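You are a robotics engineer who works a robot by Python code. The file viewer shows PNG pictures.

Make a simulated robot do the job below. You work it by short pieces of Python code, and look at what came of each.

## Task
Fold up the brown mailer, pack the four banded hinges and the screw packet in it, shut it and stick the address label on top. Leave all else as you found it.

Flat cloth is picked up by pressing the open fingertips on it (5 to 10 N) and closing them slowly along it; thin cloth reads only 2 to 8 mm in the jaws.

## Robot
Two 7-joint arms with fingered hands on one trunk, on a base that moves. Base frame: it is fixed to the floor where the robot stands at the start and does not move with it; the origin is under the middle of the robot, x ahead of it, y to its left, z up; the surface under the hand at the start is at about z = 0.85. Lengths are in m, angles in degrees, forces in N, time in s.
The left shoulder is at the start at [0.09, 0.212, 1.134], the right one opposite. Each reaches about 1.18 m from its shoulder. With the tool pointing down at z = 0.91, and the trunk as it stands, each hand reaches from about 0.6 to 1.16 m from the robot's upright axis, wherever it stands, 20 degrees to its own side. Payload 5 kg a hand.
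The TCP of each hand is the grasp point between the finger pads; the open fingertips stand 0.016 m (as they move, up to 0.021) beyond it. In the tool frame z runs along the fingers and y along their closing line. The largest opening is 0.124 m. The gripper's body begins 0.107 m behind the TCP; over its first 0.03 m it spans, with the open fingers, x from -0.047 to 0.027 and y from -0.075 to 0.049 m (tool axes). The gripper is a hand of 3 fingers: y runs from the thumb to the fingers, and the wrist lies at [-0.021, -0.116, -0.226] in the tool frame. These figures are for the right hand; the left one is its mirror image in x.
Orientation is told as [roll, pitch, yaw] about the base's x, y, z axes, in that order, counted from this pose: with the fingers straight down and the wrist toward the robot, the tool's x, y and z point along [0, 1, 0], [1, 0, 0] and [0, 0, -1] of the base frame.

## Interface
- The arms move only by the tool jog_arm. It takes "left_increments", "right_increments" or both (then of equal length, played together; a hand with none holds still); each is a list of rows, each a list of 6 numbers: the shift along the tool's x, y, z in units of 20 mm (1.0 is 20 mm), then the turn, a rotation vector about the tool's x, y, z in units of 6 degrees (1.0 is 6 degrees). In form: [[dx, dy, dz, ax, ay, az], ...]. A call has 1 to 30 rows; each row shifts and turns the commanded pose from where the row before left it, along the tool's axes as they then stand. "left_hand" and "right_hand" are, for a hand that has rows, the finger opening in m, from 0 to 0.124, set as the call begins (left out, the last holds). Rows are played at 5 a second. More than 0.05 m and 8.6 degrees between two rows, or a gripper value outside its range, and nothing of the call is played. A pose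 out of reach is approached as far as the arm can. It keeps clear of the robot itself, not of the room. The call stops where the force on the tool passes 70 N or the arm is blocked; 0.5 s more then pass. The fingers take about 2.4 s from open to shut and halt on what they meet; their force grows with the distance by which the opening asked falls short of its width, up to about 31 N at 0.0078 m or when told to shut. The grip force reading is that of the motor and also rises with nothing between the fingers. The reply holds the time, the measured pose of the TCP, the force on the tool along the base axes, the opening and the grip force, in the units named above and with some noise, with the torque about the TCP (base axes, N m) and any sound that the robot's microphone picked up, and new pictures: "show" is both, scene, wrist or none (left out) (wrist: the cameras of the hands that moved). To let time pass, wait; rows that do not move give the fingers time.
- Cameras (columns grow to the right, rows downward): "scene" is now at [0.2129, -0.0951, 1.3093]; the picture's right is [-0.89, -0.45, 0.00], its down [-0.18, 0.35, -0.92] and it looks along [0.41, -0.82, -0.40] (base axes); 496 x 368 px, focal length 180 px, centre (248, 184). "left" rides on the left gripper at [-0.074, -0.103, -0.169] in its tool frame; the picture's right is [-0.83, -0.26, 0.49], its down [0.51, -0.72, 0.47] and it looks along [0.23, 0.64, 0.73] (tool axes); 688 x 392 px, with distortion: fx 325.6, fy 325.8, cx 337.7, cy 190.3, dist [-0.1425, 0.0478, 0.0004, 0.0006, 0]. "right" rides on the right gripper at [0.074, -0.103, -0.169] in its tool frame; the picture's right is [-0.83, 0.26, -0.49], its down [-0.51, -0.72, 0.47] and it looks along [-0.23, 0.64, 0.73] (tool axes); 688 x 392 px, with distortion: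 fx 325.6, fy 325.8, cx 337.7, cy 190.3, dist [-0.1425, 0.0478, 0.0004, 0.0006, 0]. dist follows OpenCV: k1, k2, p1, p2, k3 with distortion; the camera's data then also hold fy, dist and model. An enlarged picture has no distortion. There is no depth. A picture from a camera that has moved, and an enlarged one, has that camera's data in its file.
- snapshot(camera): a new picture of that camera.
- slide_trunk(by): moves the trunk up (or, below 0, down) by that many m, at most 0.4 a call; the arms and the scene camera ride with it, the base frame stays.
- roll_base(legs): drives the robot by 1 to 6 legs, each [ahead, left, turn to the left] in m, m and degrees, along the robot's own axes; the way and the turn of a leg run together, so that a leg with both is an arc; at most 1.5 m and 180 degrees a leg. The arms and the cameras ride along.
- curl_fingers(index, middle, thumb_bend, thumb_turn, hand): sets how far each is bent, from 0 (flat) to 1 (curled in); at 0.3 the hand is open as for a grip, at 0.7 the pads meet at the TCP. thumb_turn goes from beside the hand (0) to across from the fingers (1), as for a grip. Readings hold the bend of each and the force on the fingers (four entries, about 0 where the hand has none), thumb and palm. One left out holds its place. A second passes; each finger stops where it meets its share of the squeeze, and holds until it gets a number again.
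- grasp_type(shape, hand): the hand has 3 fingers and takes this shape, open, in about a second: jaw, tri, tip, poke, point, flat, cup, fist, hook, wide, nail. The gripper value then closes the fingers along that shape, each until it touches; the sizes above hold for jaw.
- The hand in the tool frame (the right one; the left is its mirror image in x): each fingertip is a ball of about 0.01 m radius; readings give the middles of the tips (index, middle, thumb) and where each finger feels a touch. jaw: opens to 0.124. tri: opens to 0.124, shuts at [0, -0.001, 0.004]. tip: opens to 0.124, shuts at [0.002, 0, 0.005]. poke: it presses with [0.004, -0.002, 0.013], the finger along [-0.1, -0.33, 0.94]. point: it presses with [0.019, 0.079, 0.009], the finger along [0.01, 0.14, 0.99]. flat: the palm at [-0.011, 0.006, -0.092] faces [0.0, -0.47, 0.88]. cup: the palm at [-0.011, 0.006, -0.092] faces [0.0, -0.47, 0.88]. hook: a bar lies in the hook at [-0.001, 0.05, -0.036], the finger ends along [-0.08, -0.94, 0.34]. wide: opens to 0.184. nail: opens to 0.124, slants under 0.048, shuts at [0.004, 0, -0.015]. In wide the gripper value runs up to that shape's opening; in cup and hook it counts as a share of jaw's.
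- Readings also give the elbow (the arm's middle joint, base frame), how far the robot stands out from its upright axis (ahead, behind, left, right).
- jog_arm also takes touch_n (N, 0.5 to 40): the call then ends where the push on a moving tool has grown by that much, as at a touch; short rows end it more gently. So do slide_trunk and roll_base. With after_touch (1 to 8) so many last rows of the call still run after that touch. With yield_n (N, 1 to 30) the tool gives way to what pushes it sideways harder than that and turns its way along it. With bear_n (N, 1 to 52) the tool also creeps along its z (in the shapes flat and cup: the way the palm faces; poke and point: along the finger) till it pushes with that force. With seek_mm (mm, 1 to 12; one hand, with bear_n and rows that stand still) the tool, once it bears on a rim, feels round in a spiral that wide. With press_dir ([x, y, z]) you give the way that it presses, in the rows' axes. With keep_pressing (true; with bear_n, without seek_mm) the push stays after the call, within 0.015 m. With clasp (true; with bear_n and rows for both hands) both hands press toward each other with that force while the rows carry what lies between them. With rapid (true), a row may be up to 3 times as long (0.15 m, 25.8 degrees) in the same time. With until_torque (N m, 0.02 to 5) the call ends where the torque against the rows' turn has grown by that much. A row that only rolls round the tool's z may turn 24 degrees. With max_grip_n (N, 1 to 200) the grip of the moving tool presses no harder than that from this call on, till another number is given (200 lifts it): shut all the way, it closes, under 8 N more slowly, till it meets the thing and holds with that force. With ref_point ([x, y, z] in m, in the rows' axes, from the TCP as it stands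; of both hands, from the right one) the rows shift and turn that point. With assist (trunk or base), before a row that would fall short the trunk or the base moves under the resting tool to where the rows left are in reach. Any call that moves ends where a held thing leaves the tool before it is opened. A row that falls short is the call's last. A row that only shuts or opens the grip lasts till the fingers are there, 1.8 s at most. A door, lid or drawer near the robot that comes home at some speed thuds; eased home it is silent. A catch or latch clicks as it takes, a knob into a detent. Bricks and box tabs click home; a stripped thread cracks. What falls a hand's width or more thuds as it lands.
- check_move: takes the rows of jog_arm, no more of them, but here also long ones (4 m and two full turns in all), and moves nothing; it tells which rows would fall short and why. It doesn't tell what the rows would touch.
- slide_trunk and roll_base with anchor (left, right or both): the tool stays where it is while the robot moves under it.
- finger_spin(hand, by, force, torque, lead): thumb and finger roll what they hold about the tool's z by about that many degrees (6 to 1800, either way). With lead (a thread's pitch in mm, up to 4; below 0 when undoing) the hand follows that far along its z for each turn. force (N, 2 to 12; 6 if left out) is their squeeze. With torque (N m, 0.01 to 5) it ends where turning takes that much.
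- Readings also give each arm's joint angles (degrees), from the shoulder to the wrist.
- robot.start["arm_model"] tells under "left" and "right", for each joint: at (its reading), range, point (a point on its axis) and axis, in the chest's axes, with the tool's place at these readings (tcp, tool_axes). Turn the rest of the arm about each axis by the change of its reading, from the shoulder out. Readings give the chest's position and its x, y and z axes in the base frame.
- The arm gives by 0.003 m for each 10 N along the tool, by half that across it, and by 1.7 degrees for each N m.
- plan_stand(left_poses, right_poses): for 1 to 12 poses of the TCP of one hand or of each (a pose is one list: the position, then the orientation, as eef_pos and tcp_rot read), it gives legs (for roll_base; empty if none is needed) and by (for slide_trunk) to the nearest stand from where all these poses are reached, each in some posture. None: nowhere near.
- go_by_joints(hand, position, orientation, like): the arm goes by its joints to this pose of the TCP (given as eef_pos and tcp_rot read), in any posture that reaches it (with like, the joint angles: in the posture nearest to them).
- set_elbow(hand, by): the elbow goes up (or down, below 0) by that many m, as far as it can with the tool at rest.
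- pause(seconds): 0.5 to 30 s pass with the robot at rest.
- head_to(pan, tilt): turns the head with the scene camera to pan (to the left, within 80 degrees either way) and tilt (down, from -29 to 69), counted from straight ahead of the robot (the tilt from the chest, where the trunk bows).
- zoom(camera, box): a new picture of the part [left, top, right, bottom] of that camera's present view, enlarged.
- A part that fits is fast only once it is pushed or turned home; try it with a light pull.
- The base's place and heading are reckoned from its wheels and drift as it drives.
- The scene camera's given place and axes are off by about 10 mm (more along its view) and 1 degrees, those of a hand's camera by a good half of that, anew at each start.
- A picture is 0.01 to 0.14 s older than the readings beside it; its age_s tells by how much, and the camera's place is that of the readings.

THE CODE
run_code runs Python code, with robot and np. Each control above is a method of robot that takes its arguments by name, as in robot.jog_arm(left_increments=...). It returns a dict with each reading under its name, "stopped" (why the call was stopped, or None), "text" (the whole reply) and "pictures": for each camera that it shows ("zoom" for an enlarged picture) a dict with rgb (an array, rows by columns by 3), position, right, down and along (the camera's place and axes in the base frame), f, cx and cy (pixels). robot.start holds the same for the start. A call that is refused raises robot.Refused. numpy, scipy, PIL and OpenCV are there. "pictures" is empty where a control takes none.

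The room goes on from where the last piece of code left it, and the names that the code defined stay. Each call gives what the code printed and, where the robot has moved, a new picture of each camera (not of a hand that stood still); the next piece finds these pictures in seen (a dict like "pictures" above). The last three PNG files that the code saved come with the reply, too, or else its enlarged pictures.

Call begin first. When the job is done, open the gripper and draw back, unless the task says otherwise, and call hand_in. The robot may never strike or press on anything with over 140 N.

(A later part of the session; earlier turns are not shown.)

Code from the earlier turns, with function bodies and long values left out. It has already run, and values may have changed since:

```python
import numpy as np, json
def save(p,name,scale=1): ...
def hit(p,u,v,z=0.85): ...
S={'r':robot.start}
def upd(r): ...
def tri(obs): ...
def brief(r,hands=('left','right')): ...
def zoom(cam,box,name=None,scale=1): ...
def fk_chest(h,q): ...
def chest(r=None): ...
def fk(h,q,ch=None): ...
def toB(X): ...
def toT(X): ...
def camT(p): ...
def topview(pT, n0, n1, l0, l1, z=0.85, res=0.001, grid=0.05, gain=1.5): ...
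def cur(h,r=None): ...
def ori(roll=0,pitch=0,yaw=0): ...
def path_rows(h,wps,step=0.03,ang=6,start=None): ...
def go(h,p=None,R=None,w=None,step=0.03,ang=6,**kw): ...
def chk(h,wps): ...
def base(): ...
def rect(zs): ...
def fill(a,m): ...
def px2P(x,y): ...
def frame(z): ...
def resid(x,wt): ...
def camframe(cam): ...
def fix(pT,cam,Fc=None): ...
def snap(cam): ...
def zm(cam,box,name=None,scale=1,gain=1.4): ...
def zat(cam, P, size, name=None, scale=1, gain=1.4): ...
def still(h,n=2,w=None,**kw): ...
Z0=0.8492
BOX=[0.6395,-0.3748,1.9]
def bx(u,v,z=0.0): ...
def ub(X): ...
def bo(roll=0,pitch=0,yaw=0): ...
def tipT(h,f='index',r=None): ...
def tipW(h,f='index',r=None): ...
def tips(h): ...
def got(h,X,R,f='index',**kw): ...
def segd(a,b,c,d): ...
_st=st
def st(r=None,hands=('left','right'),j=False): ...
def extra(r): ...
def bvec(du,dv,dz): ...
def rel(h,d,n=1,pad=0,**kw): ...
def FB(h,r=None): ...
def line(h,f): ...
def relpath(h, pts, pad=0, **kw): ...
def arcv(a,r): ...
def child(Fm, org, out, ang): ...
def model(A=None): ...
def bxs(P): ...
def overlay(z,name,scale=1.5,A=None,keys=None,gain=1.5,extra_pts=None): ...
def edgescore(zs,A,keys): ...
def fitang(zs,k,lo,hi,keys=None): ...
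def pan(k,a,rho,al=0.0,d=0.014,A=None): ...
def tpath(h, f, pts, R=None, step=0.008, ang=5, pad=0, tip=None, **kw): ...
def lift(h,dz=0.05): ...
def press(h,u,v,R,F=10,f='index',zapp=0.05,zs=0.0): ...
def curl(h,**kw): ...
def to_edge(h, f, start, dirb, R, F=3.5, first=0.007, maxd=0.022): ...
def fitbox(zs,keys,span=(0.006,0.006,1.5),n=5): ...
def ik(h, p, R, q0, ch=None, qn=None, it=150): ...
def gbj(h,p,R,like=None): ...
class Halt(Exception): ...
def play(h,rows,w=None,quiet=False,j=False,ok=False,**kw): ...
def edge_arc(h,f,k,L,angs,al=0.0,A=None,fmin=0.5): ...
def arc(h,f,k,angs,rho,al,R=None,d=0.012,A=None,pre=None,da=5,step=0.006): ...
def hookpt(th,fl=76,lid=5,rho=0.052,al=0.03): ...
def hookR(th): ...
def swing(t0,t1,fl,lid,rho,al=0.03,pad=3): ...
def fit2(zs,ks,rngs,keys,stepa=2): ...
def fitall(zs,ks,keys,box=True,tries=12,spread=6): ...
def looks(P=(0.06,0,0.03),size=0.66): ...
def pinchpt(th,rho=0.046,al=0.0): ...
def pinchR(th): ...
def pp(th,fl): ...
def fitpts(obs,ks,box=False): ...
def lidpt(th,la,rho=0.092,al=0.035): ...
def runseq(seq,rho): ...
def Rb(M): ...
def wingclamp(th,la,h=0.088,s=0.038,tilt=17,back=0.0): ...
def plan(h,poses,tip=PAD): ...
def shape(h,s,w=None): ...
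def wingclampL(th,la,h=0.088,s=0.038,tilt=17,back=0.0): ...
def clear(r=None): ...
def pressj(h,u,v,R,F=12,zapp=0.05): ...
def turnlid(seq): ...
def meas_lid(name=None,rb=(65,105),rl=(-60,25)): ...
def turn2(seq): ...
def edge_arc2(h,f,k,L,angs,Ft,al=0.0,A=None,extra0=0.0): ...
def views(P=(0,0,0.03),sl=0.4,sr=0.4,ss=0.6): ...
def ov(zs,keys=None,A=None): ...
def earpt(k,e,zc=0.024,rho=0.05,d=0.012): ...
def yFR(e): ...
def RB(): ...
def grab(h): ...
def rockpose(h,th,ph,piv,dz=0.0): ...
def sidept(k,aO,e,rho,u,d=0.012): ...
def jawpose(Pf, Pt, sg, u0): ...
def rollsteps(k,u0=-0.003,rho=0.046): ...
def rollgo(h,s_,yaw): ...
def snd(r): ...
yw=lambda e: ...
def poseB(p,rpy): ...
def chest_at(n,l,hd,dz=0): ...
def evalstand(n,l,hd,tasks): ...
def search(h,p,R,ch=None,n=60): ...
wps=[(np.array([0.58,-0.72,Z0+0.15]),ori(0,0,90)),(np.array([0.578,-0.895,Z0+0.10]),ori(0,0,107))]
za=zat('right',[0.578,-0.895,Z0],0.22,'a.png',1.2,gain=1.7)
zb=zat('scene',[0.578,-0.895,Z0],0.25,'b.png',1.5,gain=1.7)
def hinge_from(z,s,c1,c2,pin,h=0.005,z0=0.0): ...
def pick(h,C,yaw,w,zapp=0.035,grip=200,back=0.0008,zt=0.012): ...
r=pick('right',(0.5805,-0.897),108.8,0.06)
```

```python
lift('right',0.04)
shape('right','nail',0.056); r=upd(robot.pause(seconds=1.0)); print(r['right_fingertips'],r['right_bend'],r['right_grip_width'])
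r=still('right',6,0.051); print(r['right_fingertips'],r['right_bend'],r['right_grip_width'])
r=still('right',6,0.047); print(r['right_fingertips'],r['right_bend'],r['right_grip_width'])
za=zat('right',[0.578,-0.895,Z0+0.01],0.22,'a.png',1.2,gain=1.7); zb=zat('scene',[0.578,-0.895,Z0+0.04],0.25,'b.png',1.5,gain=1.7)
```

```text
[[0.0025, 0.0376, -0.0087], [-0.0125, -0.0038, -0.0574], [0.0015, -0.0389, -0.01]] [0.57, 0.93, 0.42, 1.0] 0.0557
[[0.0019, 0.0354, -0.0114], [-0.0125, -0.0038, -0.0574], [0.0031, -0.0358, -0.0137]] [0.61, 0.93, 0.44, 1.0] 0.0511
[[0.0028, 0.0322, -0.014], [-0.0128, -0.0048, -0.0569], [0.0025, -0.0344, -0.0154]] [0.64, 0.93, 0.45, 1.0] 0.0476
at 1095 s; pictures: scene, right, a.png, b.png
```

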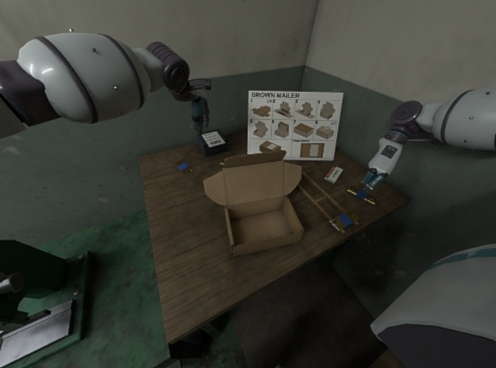

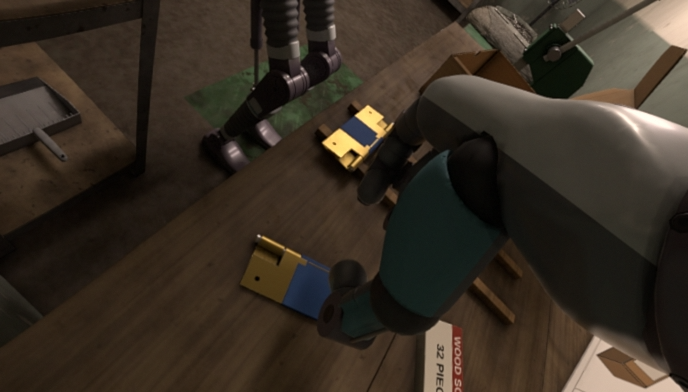

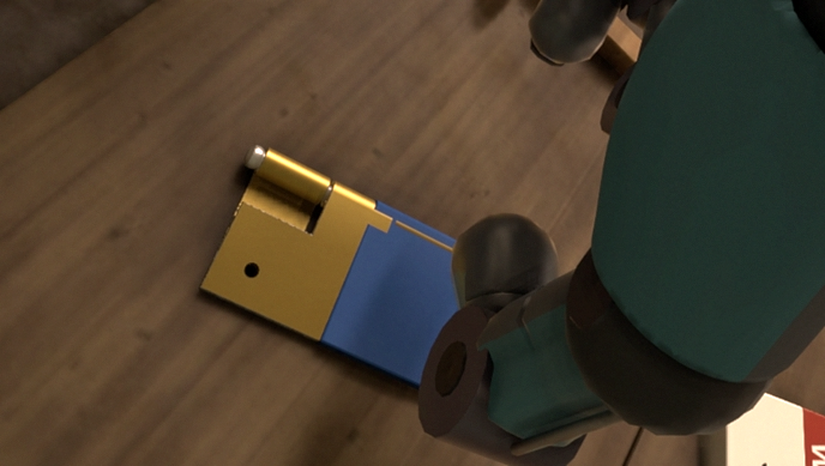

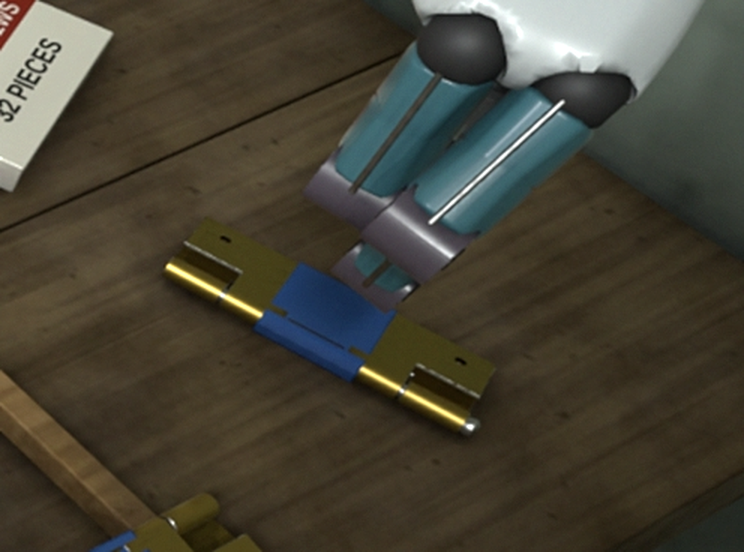

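```python
P,e=tri([(za,200/1.2,287/1.2),(zb,496/1.5,368/1.5)]); Q,e2=tri([(za,255/1.2,157/1.2),(zb,470/1.5,427/1.5)]); print((P-[0,0,Z0]).round(4),(Q-[0,0,Z0]).round(4),e,e2)
C2,a2=hinge_from(zb,1.5,(496,368),(206,216),(470,427))
a=np.radians(a2); nrm=np.array([np.cos(a),np.sin(a),0]); ax=np.array([nrm[1],-nrm[0],0])
C=P+ax*0.050+nrm*0.0212; print(C.round(4))
NT=np.array([0.0025,0.0,-0.013])
def nailpick(h,C,yaw,w=0.052,grip=12,z0=0.0):
    R=ori(0,0,yaw); t=NT*[1 if h=='right' else -1,1,1]
    for z in (0.05,0.019):
        go(h,np.array([C[0],C[1],Z0+z0+z])-R@t,R,w=w if z>0.03 else None,step=0.012,quiet=True); still(h,2)
    e=np.array([C[0],C[1],0])-(cur(h)[0]+R@t)*[1,1,0]; 
    if np.linalg.norm(e)>0.0012: rel(h,e,n=1,pad=2,quiet=True)
    r=rel(h,[0,0,-0.012],n=8,touch_n=2,quiet=True); print('touch' if r['stopped'] else 'no touch',(cur(h)[0]+R@t-[0,0,Z0]).round(4),r[h+'_force'],r[h+'_finger forces'],r[h+'_touch'])
    r=still(h,4,bear_n=3); print('bear',(cur(h)[0]+R@t-[0,0,Z0]).round(4),r[h+'_mean force'],r[h+'_finger forces'],r[h+'_touch'])
    r=still(h,8,0.0,max_grip_n=grip,bear_n=3); print('closed',r[h+'_grip_width'],r[h+'_grip_force'],r[h+'_finger forces'],r[h+'_mean force'],r[h+'_touch'],r[h+'_fingertips'],(cur(h)[0]+R@t-[0,0,Z0]).round(4))
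    return r
r=nailpick('right',C,a2)
za=zat('right',[0.578,-0.895,Z0+0.01],0.15,'a.png',1.2,gain=1.7); zb=zat('scene',[0.578,-0.895,Z0+0.02],0.2,'b.png',1.5,gain=1.7)
```

```text
[ 0.5475 -0.9476 -0.001 ] [ 0.5322 -0.9134  0.0019] [0.0004, 0.0004] [0.0004, 0.0004]
centre [ 0.5859 -0.9048  0.8542] len 0.1014 width 0.0385 leaf->knuckle dir 110.2
[ 0.5871 -0.9105  0.8482]
touch [ 0.586  -0.9102  0.0149] [0.0, -1.6, 0.7] [1.1, 0.0, 0.0, 0.1, 0.1, 0.1] [[0.0076, 0.0324, -0.0002], None, None]
bear [ 0.5862 -0.9094  0.0132] [0.13, -0.42, 2.05] [2.0, 0.0, 0.0, 0.0, 0.0, 0.0] [[0.0073, 0.032, -0.0012], None, None]
closed 0.0196 10.2 [3.1, 0.0, 0.0, 0.0, 3.4, 0.0] [-0.26, -0.16, 2.55] [[0.0001, 0.012, -0.0078], None, [-0.0019, -0.0081, -0.0083]] [[0.0048, 0.0182, -0.015], [-0.0126, -0.0038, -0.0662], [0.0036, -0.0173, -0.0182]] [ 0.5865 -0.91    0.0119]
at 1105 s; pictures: scene, right, a.png, b.png
```

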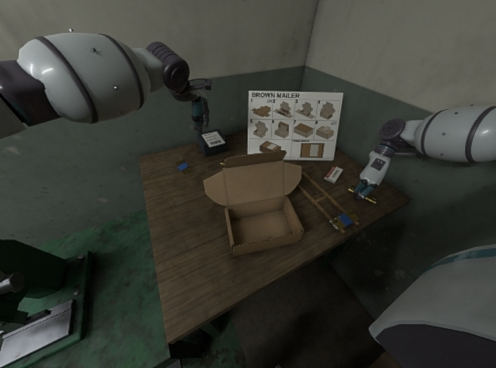

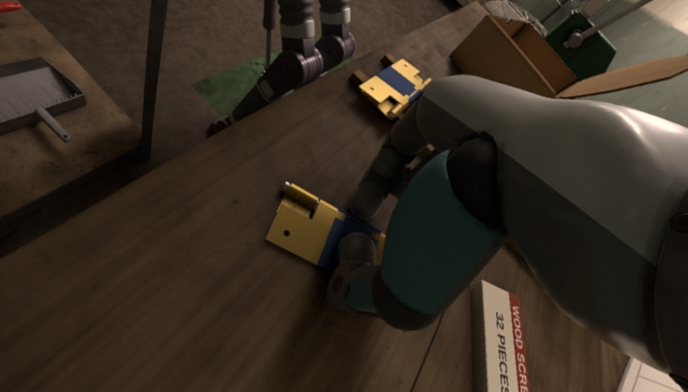

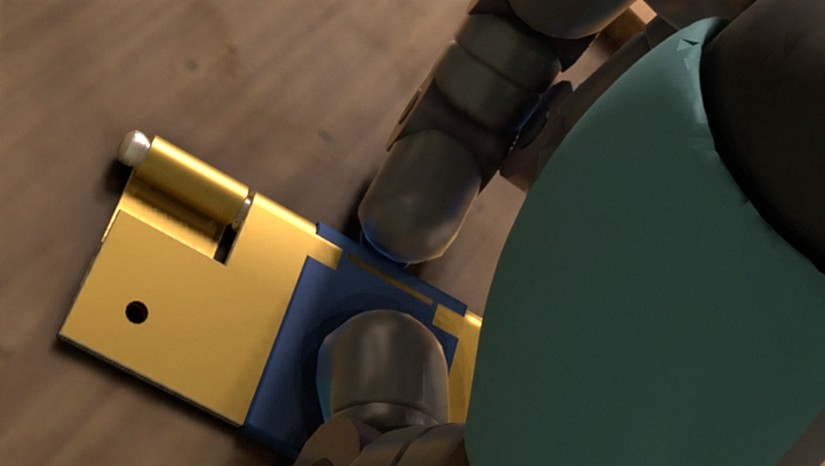

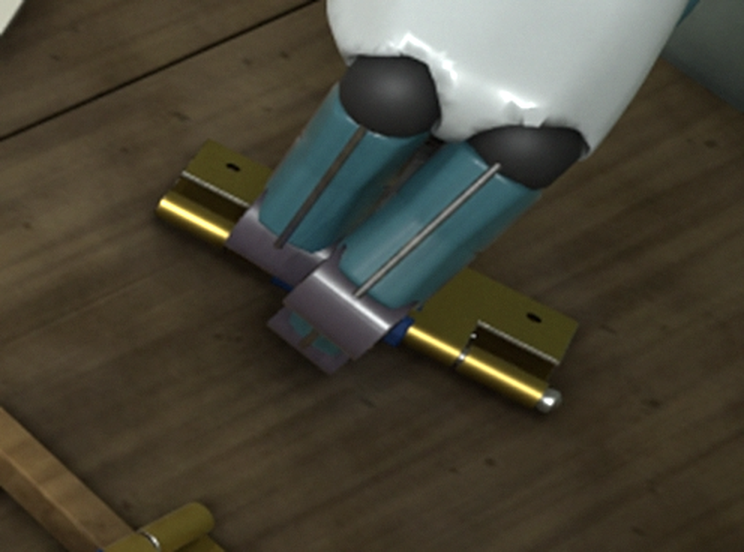

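```python
r=still('right',3,0.03)
r=rel('right',[0,0,0.008],n=2,quiet=True,ok=True)
r=rel('right',[0,0,0.04],n=3,quiet=True,ok=True); r=still('right',6,0.053)
za=zat('right',[0.587,-0.91,Z0+0.0],0.2,'a.png',1.2,gain=1.7); zb=zat('scene',[0.587,-0.91,Z0+0.02],0.22,'b.png',1.5,gain=1.7)
```

```text
at 1111 s; pictures: scene, right, a.png, b.png
```

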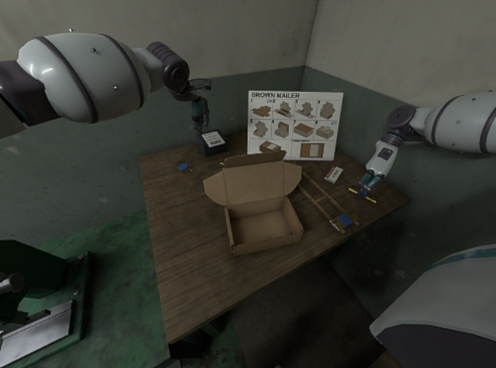

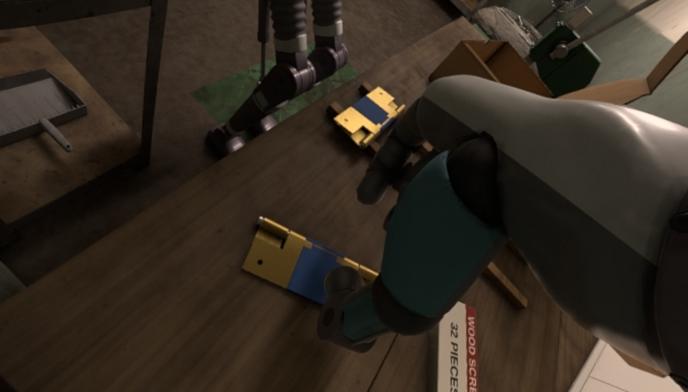

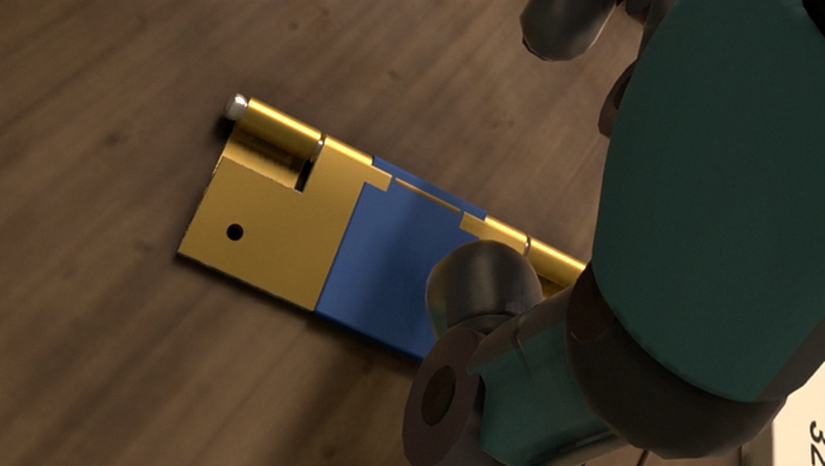

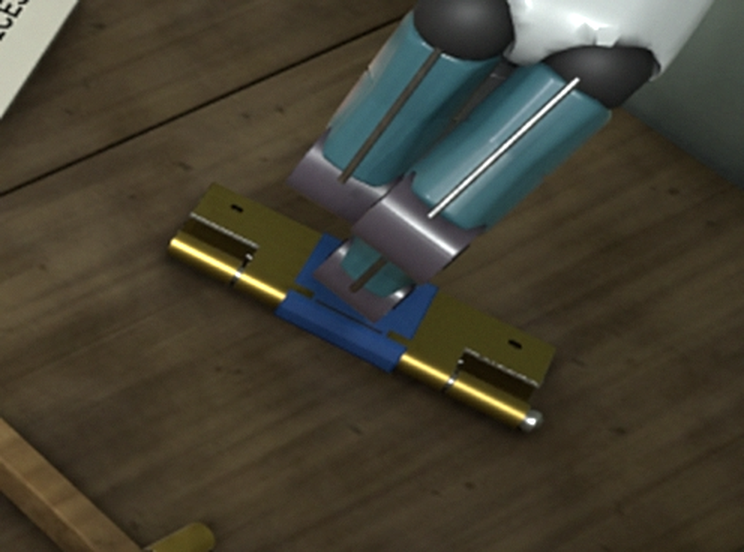

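```python
P,e=tri([(za,178/1.2,253/1.2),(zb,557/1.5,347/1.5)]); Q,e2=tri([(za,236/1.2,107/1.2),(zb,532/1.5,421/1.5)]); print((P-[0,0,Z0]).round(4),(Q-[0,0,Z0]).round(4),e,e2)
C2,a2=hinge_from(zb,1.5,(557,347),(214,182),(532,421))
a=np.radians(a2); nrm=np.array([np.cos(a),np.sin(a),0]); ax=np.array([nrm[1],-nrm[0],0])
C=P+ax*0.050+nrm*0.0212; print(C.round(4))
def nailpick(h,C,yaw,w=0.052,grip=12,z0=0.0,pit=-4,F=3):
    R=ori(0,pit,yaw); t=NT*[1 if h=='right' else -1,1,1]
    for z in (0.05,0.020):
        go(h,np.array([C[0],C[1],Z0+z0+z])-R@t,R,w=w if z>0.03 else None,step=0.012,quiet=True); still(h,2)
    e=np.array([C[0],C[1],0])-(cur(h)[0]+R@t)*[1,1,0]; 
    if np.linalg.norm(e)>0.0012: rel(h,e,n=1,pad=2,quiet=True)
    r=rel(h,[0,0,-0.012],n=8,touch_n=2,quiet=True); print('touch' if r['stopped'] else 'no touch',(cur(h)[0]+R@t-[0,0,Z0]).round(4),r[h+'_force'],r[h+'_finger forces'],r[h+'_touch'])
    r=still(h,4,bear_n=F); print('bear',(cur(h)[0]+R@t-[0,0,Z0]).round(4),r[h+'_mean force'],r[h+'_finger forces'],r[h+'_touch'])
    r=still(h,8,0.0,max_grip_n=grip,bear_n=F); print('closed',r[h+'_grip_width'],r[h+'_grip_force'],r[h+'_finger forces'],r[h+'_mean force'],r[h+'_touch'],r[h+'_fingertips'],(cur(h)[0]+R@t-[0,0,Z0]).round(4))
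    return r
r=nailpick('right',C,a2,w=None,grip=8,F=4)
za=zat('right',[0.59,-0.92,Z0+0.01],0.15,'a.png',1.2,gain=1.7); zb=zat('scene',[0.59,-0.92,Z0+0.02],0.2,'b.png',1.5,gain=1.7)
```

```text
[ 5.519e-01 -9.605e-01  2.000e-04] [ 0.5348 -0.9265  0.0023] [0.0003, 0.0003] [0.0003, 0.0003]
centre [ 0.5888 -0.9162  0.8542] len 0.1007 width 0.0401 leaf->knuckle dir 113.3
[ 0.5894 -0.9213  0.8494]
   > the right forearm leant on something, up to 17 N
   > the right forearm leant on something, up to 5 N
   > the right forearm leant on something, up to 20 N
   > the right forearm leant on something, up to 8 N
   > the right forearm leant on something, up to 11 N
   > the right forearm leant on something, up to 25 N
touch [ 0.5879 -0.9241  0.0155] [-1.6, -1.7, 5.7] [0.0, 0.0, 0.0, 0.0, 5.8, 0.0] [None, None, [-0.0029, -0.0314, -0.0012]]
   > the right forearm leant on something, up to 23 N
bear [ 0.5873 -0.9221  0.0163] [-1.25, -0.23, 5.64] [0.1, 0.0, 0.0, 0.0, 2.0, 0.0] [None, None, [-0.0028, -0.0307, 0.0]]
   > the right forearm leant on something, up to 18 N
Traceback (most recent call last):
  File "code147", line 15, in <module>
    r=nailpick('right',C,a2,w=None,grip=8,F=4)
  File "code147", line 13, in nailpick
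    r=still(h,8,0.0,max_grip_n=grip,bear_n=F); print('closed',r[h+'_grip_width'],r[h+'_grip_force'],r[h+'_finger forces'],r[h+'_mean force'],r[h+'_touch'],r[h+'_fingertips'],(cur(h)[0]+R@t-[0,0,Z0]).round(4))
                                                                                                                                             ~^^^^^^^^^^^^
KeyError: 'right_touch'
at 1124 s; pictures: scene, right
```

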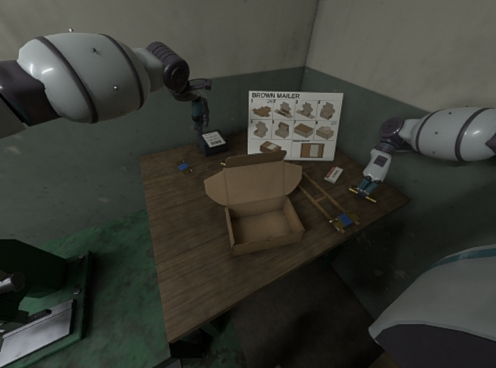

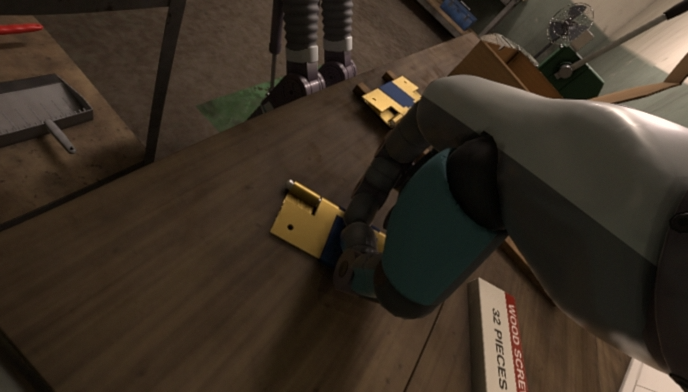

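```python
pts=toT(fk('right',S['r']['right_joint angles'])[2]); print(pts.round(3))
go('right',cur('right')[0]+[0,0.012,0.015],ori(0,0,110),step=0.008,quiet=True)
go('right',cur('right')[0]+[0,0.04,0.04],ori(0,0,105),step=0.015); r=still('right',3); print(r['text'][-300:])
_play0=play
def play(h,rows,w=None,quiet=False,j=False,ok=False,**kw):
    r=None
    for i in range(0,len(rows),30):
        a={h+'_increments':[[float(x) for x in row] for row in rows[i:i+30]]}
        if w is not None and i==0: a[h+'_hand']=float(w)
        r=upd(robot.jog_arm(**a,**kw)); extra(r)
        c=clear(r)
        if 'out of reach' in r['text'] or 'leant on' in r['text'] or (r['stopped'] and 'as much as was asked' not in r['stopped']) or min(c.values())<0.115:
            _st(r,[h],True); print(c)
            if not ok: raise Halt(r['stopped'] or 'reach/clearance/lean')
        if r['stopped']: break
    if not quiet: st(r,[h],j)
    return r
s=snap('scene'); save(s,'s.png',2)
za=zat('right',[0.59,-0.92,Z0+0.0],0.2,'a.png',1.2,gain=1.7); zb=zat('scene',[0.59,-0.92,Z0+0.02],0.22,'b.png',1.5,gain=1.7)
```

```text
[[ 0.214 -0.368  1.259]
 [ 0.22  -0.451  1.259]
 [ 0.226 -0.595  1.264]
 [ 0.274 -0.928  1.26 ]
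 [ 0.395 -0.985  1.202]
 [ 0.661 -1.032  1.07 ]
 [ 0.647 -0.999  1.029]]
   > the right forearm leant on something, up to 18 N
t=1126.9
  r p=[0.5922, -0.8722, 0.9029] rpy=[0.0, 0.2, 105.1] F=[-0.4, -0.9, 0.4] w=0.0000 gf=8.4
0.0]
trunk travel left (down, up): [-0.451, 0.113]
robot x, y, heading: [0.0447, -0.2825, -16.0]
stands out: [0.936, 0.26, 0.331, 0.857]
chest position: [0.093, -0.2951, 1.2671]
chest axes: [[0.8675, -0.2466, -0.432], [0.2734, 0.9619, 0.0001], [0.4155, -0.1182, 0.9019]]
head pan, tilt: [-29.9, 45.0]
at 1128 s; pictures: scene, right, left, s.png, a.png, b.png
```

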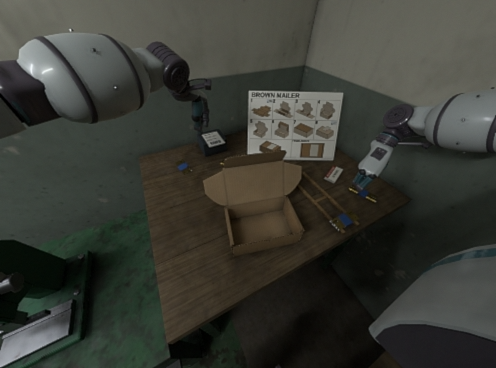

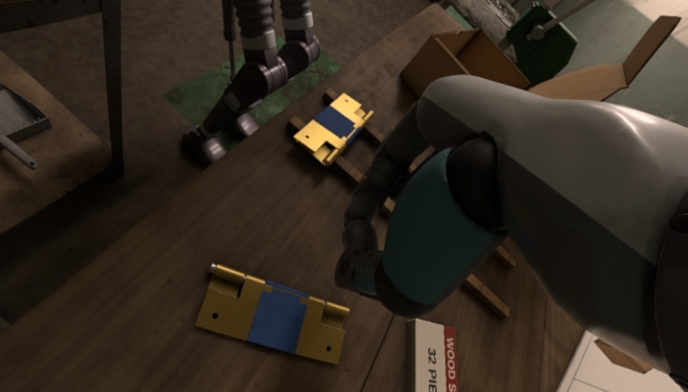

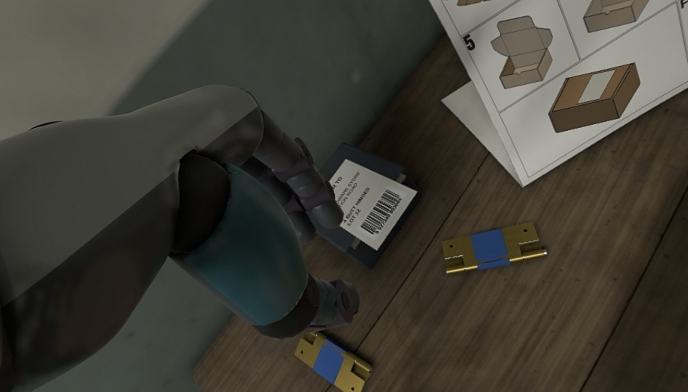

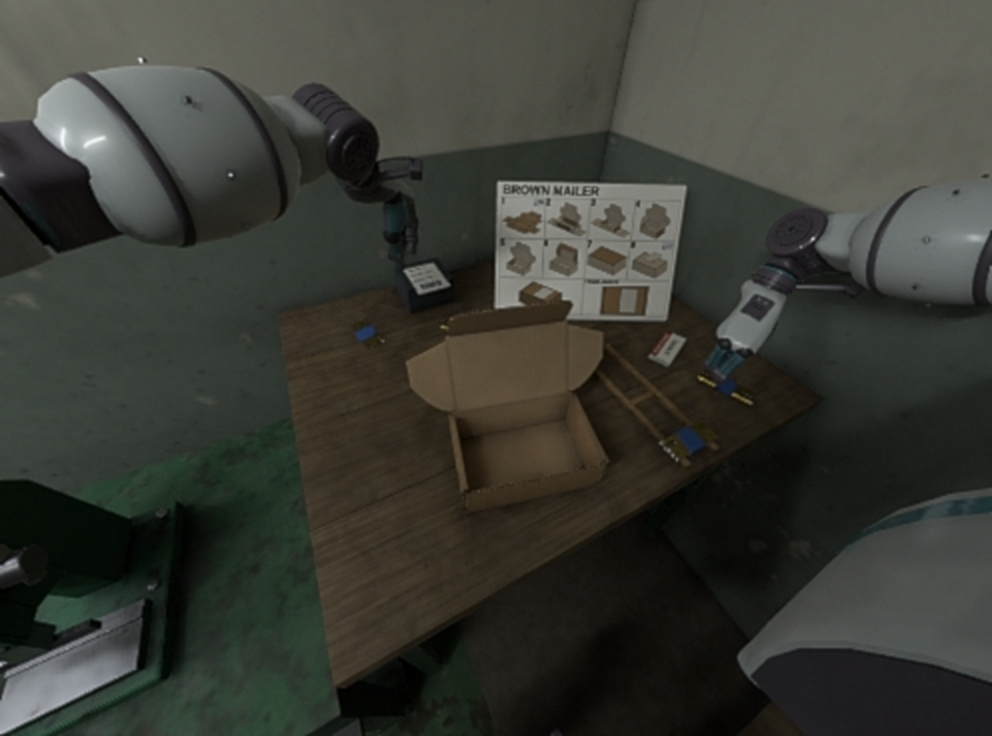

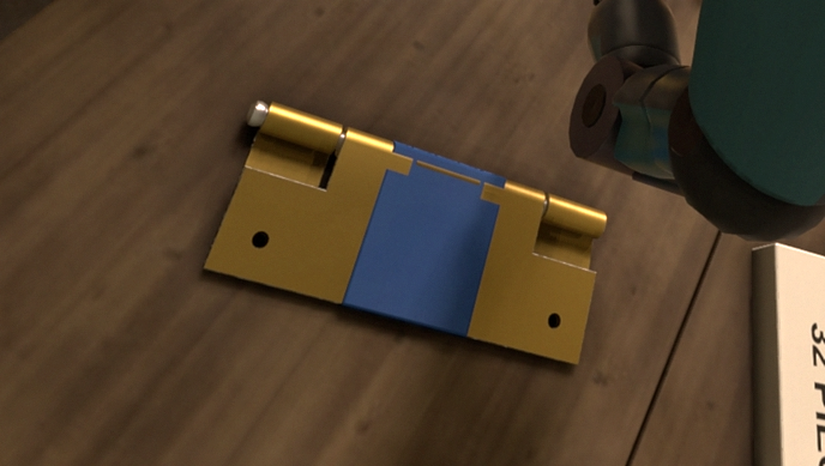

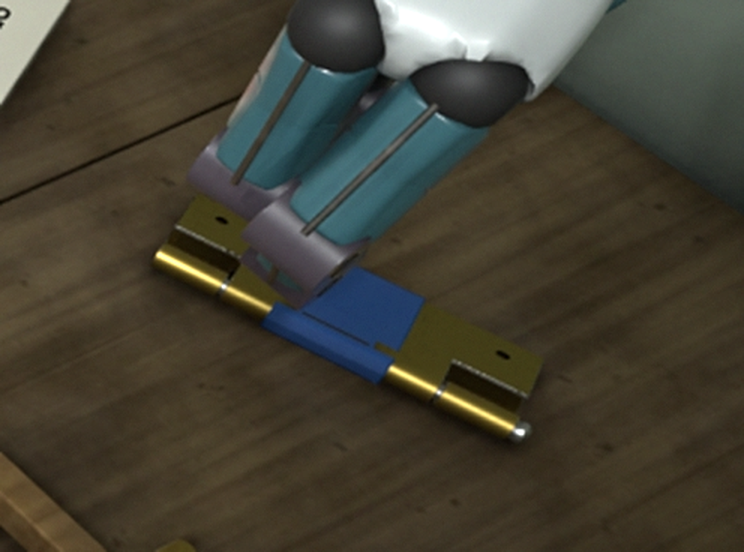

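```python
_clear2=clear
def clear(r=None):
    r=r or S['r']; c=_clear2(r); pts=toT(fk('right',r['right_joint angles'],chest(r))[2])
    mid=0.6*pts[4]+0.4*pts[5]
    c['wall']=round(float(0.115+min(mid[1]+0.988,pts[5][1]+1.02,pts[3][1]+1.0)),3); return c
C1,a1=hinge_from(za,1.2,(204,267),(579,364),(258,114),h=0.002)
C2,a2=hinge_from(zb,1.5,(543,358),(200,196),(520,432),h=0.002)
P,e=tri([(za,204/1.2,267/1.2),(zb,543/1.5,358/1.5)]); print(P,e)
still('right',6,0.044); curl('right',index=1.0,middle=1.0); r=upd(robot.pause(seconds=1.5)); print(r['right_fingertips'])
a=np.radians(a1); nrm=np.array([np.cos(a),np.sin(a),0]); ax=np.array([nrm[1],-nrm[0],0])
R=ori(0,10,a1-6); t=tipT('right','thumb')
E=P+ax*0.048; Pt=E-nrm*0.02; Pt[2]=Z0+0.03
q,e=ik('right',Pt-R@t,R,S['r']['right_joint angles']); rr=dict(S['r']); rr['right_joint angles']=q; print(q.round(0),clear(rr))
```

```text
centre [ 0.5917 -0.9239  0.8512] len 0.1016 width 0.0416 leaf->knuckle dir 113.6
centre [ 0.5903 -0.9205  0.8512] len 0.1002 width 0.0435 leaf->knuckle dir 113.9
[ 0.55370584 -0.96291258  0.84947739] [0.0002, 0.0002]
   right [[0.0098, 0.0067, -0.0268], [-0.0139, -0.0095, -0.0701], [0.0032, -0.0315, -0.0161]] [0.79, 1.0, 0.48, 1.0] [0.0, 0.1, 0.0, 0.0, 0.0, 0.0]
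[[0.0091, -0.0054, -0.0417], [-0.0139, -0.0095, -0.0701], [0.0036, -0.0331, -0.0164]]
[  62.   98.  -63.   89.  123.  -76. -121.] {'lever': 0.18, 'press': 0.332, 'shelf': 0.191, 'elbz': 0.456, 'wall': 0.117}
at 1133 s; pictures: scene, right
```

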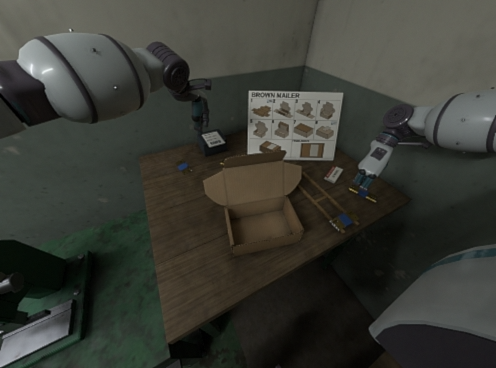

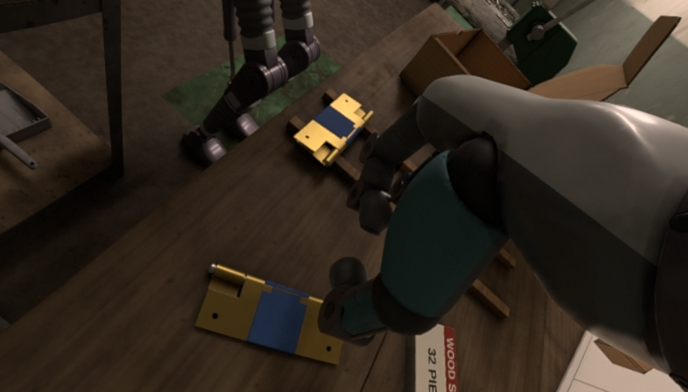

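```python
r=upd(robot.set_elbow(hand='right',by=0.12)); extra(r); st(hands=['right'],j=True); print(r['right_fingertips'])
R=ori(0,12,a1-5); t=tipT('right','thumb')
Pt[2]=Z0+0.045
q,e=ik('right',Pt-R@t,R,S['r']['right_joint angles']); rr=dict(S['r']); rr['right_joint angles']=q; print(q.round(0),clear(rr))
p=cur('right')[0]; tgt=Pt-R@t
go('right',(p+tgt)/2+[0,0,0.008],R,step=0.012,j=True)
go('right',tgt,R,step=0.012,j=True); still('right',2)
za=zat('right',[0.59,-0.92,Z0+0.0],0.2,'a.png',1.2,gain=1.7); zb=zat('scene',[0.59,-0.92,Z0+0.02],0.22,'b.png',1.5,gain=1.7)
```

```text
t=1136.3
  r p=[0.5919, -0.8725, 0.9029] rpy=[0.1, 0.1, 105.1] F=[0.5, -0.7, -0.2] w=0.0393 gf=0.0 el=[0.33, -0.89, 1.42] j=[13.0, 114.0, -33.0, 94.0, 156.0, -68.0, -135.0] ff=[0.0, 0.0, 0.0, 0.0, 0.0, 0.0]
  clear {'lever': 0.18, 'press': 0.331, 'shelf': 0.215, 'elbz': 0.557, 'wall': 0.147}
[[0.0076, -0.0107, -0.0649], [-0.0139, -0.0095, -0.0701], [0.0036, -0.0331, -0.0164]]
[   9.  115.  -32.   92.  148.  -60. -137.] {'lever': 0.18, 'press': 0.331, 'shelf': 0.218, 'elbz': 0.557, 'wall': 0.141}
t=1137.4
  r p=[0.5957, -0.9001, 0.8965] rpy=[-0.2, 11.9, 108.5] F=[0.1, 0.1, -0.6] w=0.0439 gf=0.1 el=[0.3, -0.9, 1.42] j=[20.0, 113.0, -36.0, 98.0, 140.0, -62.0, -128.0] ff=[0.1, 0.0, 0.0, 0.0, 0.1, 0.0]
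  clear {'lever': 0.18, 'press': 0.33, 'shelf': 0.207, 'elbz': 0.552, 'wall': 0.156}
t=1138.8
  r p=[0.5991, -0.934, 0.8712] rpy=[0.0, 12.0, 108.5] F=[-0.3, 0.3, -0.2] w=0.0449 gf=0.1 el=[0.3, -0.91, 1.39] j=[19.0, 109.0, -35.0, 92.0, 138.0, -64.0, -130.0] ff=[0.0, 0.0, 0.1, 0.0, 0.1, 0.0]
  clear {'lever': 0.18, 'press': 0.33, 'shelf': 0.208, 'elbz': 0.54, 'wall': 0.132}
at 1139 s; pictures: scene, right, a.png, b.png
```

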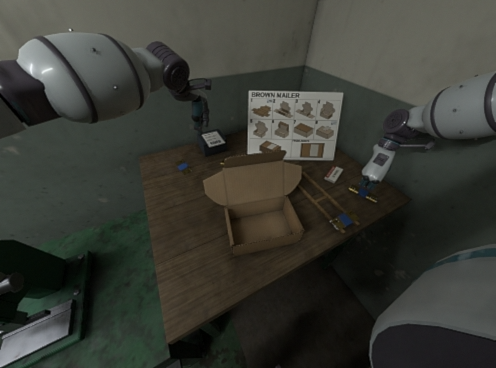

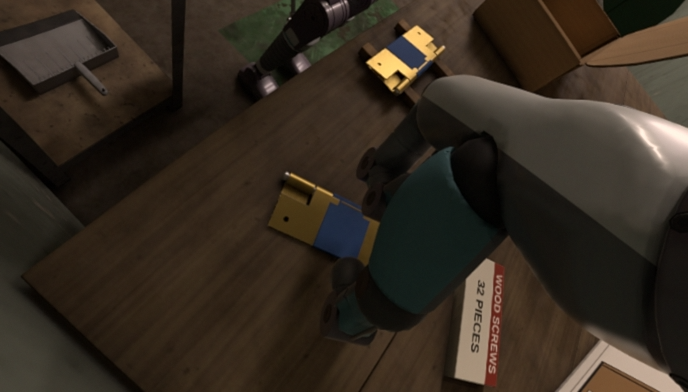

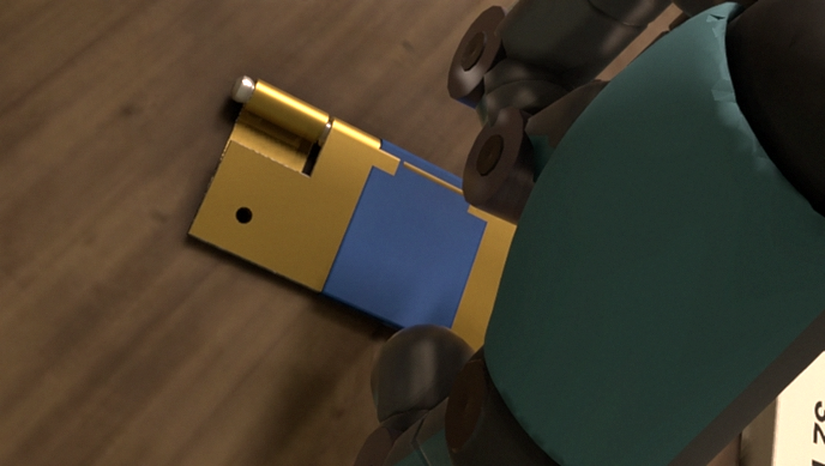

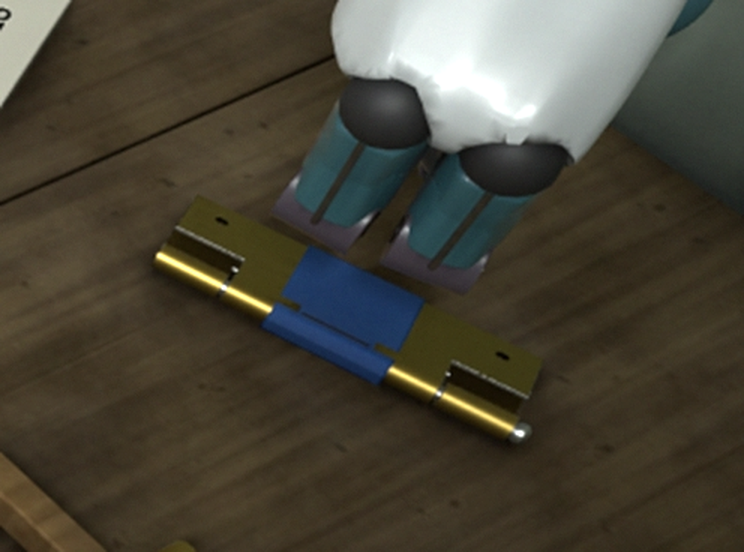

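```python
rel('right',[0,0,-0.024],n=3,pad=1,quiet=True)
r=rel('right',[0,0,-0.014],n=8,touch_n=2,quiet=True); print(r['stopped'],(tipW('right','thumb')-[0,0,Z0]).round(4),r['right_finger forces'],r.get('right_touch'))
r=still('right',3,bear_n=2); print((tipW('right','thumb')-[0,0,Z0]).round(4),r['right_finger forces'],r.get('right_touch'))
dirv=np.array([np.cos(np.radians(106)),np.sin(np.radians(106)),0])
r=rel('right',dirv*0.065,n=13,pad=2,bear_n=2); print((tipW('right','thumb')-[0,0,Z0]).round(4),r['right_finger forces'],r.get('right_touch'))
za=zat('right',[0.58,-0.87,Z0+0.0],0.2,'c.png',1.2,gain=1.7)
rel('right',-dirv*0.004+[0,0,0.004],n=1,quiet=True)
rel('right',[0,0,0.04]+dirv*0.0,n=3,pad=1,quiet=True)
go('right',cur('right')[0]+dirv*0.06+[0,0,0.01],ori(0,0,105),step=0.015); still('right',2)
za=zat('right',[0.58,-0.87,Z0+0.0],0.2,'a.png',1.2,gain=1.7); zb=zat('scene',[0.58,-0.87,Z0+0.02],0.22,'b.png',1.5,gain=1.7)
```

```text
stopped in row 7 (right hand): the force on the tool changed by as much as was asked; the commanded pose now lies on the row's line, as far along as the tool got [ 0.6051 -0.9629  0.0137] [0.1, 0.1, 0.1, 0.1, 0.3, 0.0] [None, None, [0.0087, -0.0258, -0.005]]
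[ 0.6052 -0.963   0.0135] [0.0, 0.1, 0.1, 0.1, 2.1, 0.0] [None, None, [0.0092, -0.0261, -0.0052]]
t=1146.2
  r p=[0.5797, -0.8716, 0.8395] rpy=[0.1, 12.3, 108.5] F=[1.9, -1.9, 4.2] w=0.0455 gf=3.2
[ 0.5854 -0.9001  0.0134] [0.0, 0.0, 0.0, 0.0, 5.4, 0.0] [None, None, [0.0082, -0.0262, -0.0058]]
t=1149.4
  r p=[0.5649, -0.818, 0.8911] rpy=[-0.1, -0.1, 105.1] F=[0.8, -0.7, -0.3] w=0.0455 gf=0.1
at 1150 s; pictures: scene, right, c.png, a.png, b.png
```

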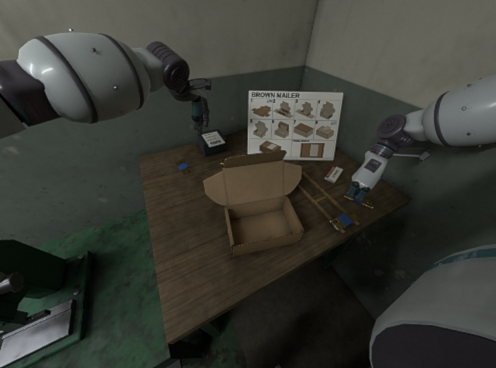

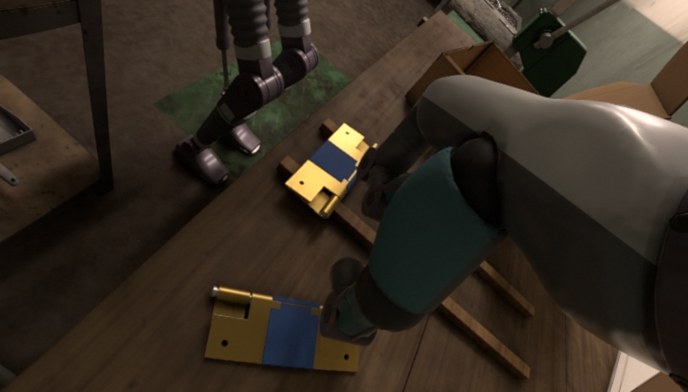

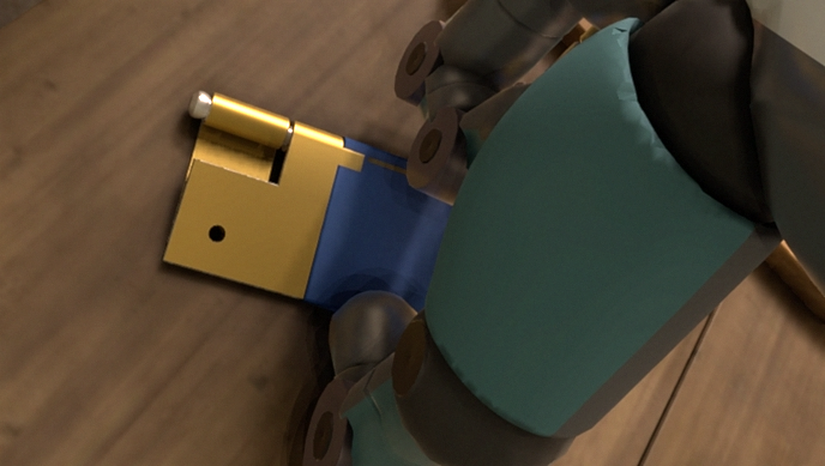

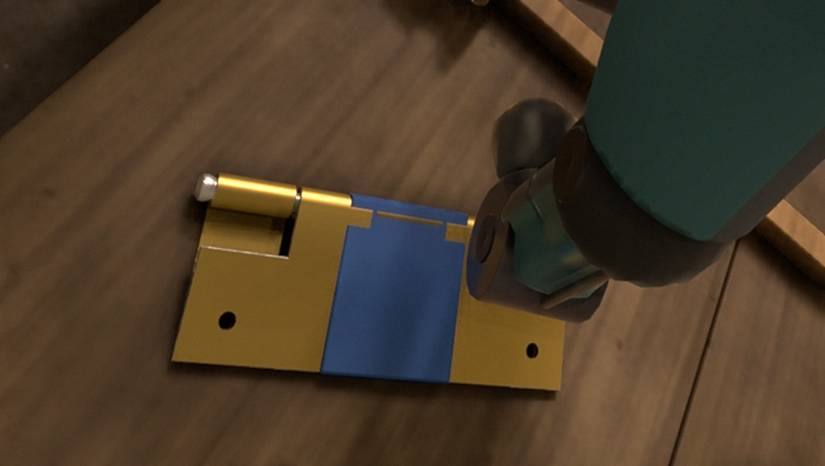

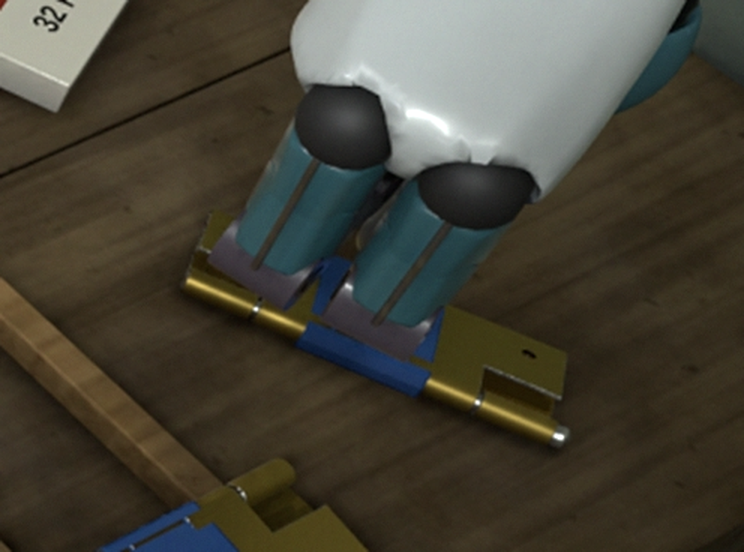

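```python
C1,a1=hinge_from(za,1.2,(172,360),(561,390),(207,187),h=0.002)
P,e=tri([(za,172/1.2,360/1.2),(zb,567/1.5,353/1.5)]); print(P,e)
shape('right','nail',0.046); r=upd(robot.pause(seconds=2.0)); print(r['right_fingertips'],r['right_bend'])
NT=np.array([0.003,0.0,-0.016])
def nailpick(h,C,yaw,w=None,grip=12,z0=0.0,pit=-3,F=4):
    R=ori(0,pit,yaw); t=NT*[1 if h=='right' else -1,1,1]; T=lambda r:r.get(h+'_touch')
    for z in (0.05,0.024):
        go(h,np.array([C[0],C[1],Z0+z0+z])-R@t,R,w=w if z>0.03 else None,step=0.012,quiet=True); still(h,2)
    e=np.array([C[0],C[1],0])-(cur(h)[0]+R@t)*[1,1,0]; 
    if np.linalg.norm(e)>0.0012: rel(h,e,n=1,pad=2,quiet=True)
    r=rel(h,[0,0,-0.016],n=10,touch_n=2,quiet=True); print('touch' if r['stopped'] else 'no touch',(cur(h)[0]+R@t-[0,0,Z0]).round(4),r[h+'_force'],r[h+'_finger forces'],T(r))
    r=still(h,5,bear_n=F); print('bear',(cur(h)[0]+R@t-[0,0,Z0]).round(4),r[h+'_mean force'],r[h+'_finger forces'],T(r))
    r=still(h,8,0.0,max_grip_n=grip,bear_n=F); print('closed',r[h+'_grip_width'],r[h+'_grip_force'],r[h+'_finger forces'],r[h+'_mean force'],T(r),r[h+'_fingertips'],(cur(h)[0]+R@t-[0,0,Z0]).round(4))
    return r
R=ori(0,-3,a1); q,e=ik('right',C1+[0,0,0.01]-R@NT,R,S['r']['right_joint angles']); rr=dict(S['r']); rr['right_joint angles']=q; print(q.round(0),clear(rr))
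if min(clear(rr).values())>0.125:
    r=nailpick('right',C1+[0,0.001,0],a1,grip=8)
    za=zat('right',[0.58,-0.87,Z0+0.01],0.15,'a.png',1.2,gain=1.7); zb=zat('scene',[0.58,-0.87,Z0+0.02],0.2,'b.png',1.5,gain=1.7)
```

```text
centre [ 0.5746 -0.8768  0.8512] len 0.1020 width 0.0421 leaf->knuckle dir 121.1
[ 0.54217114 -0.92089991  0.84924906] [0.0002, 0.0002]
[[0.0034, 0.0327, -0.0152], [-0.0127, -0.004, -0.0571], [0.0026, -0.0346, -0.0169]] [0.66, 0.93, 0.45, 1.0]
[  20.   98.  -29.   89.  133.  -82. -135.] {'lever': 0.179, 'press': 0.331, 'shelf': 0.205, 'elbz': 0.552, 'wall': 0.135}
touch [ 0.574  -0.8771  0.0125] [-0.1, -0.7, -0.2] [0.1, 0.0, 0.0, 0.1, 0.6, 0.0] [None, None, [0.0027, -0.0339, -0.0053]]
bear [ 0.5737 -0.877   0.012 ] [-0.3, -0.59, 3.31] [0.0, 0.0, 0.0, 0.1, 5.3, 0.1] [None, None, [0.0033, -0.0346, -0.0059]]
closed 0.0356 8.1 [8.0, 0.0, 0.0, 0.0, 9.3, 0.1] [-0.09, -0.84, 4.34] [[0.0028, 0.0205, -0.0113], None, [-0.0021, -0.0224, -0.0063]] [[0.0036, 0.0264, -0.0146], [-0.0131, -0.0032, -0.0708], [0.0024, -0.0287, -0.0166]] [ 0.574  -0.8771  0.0122]
at 1168 s; pictures: scene, right, a.png, b.png
```

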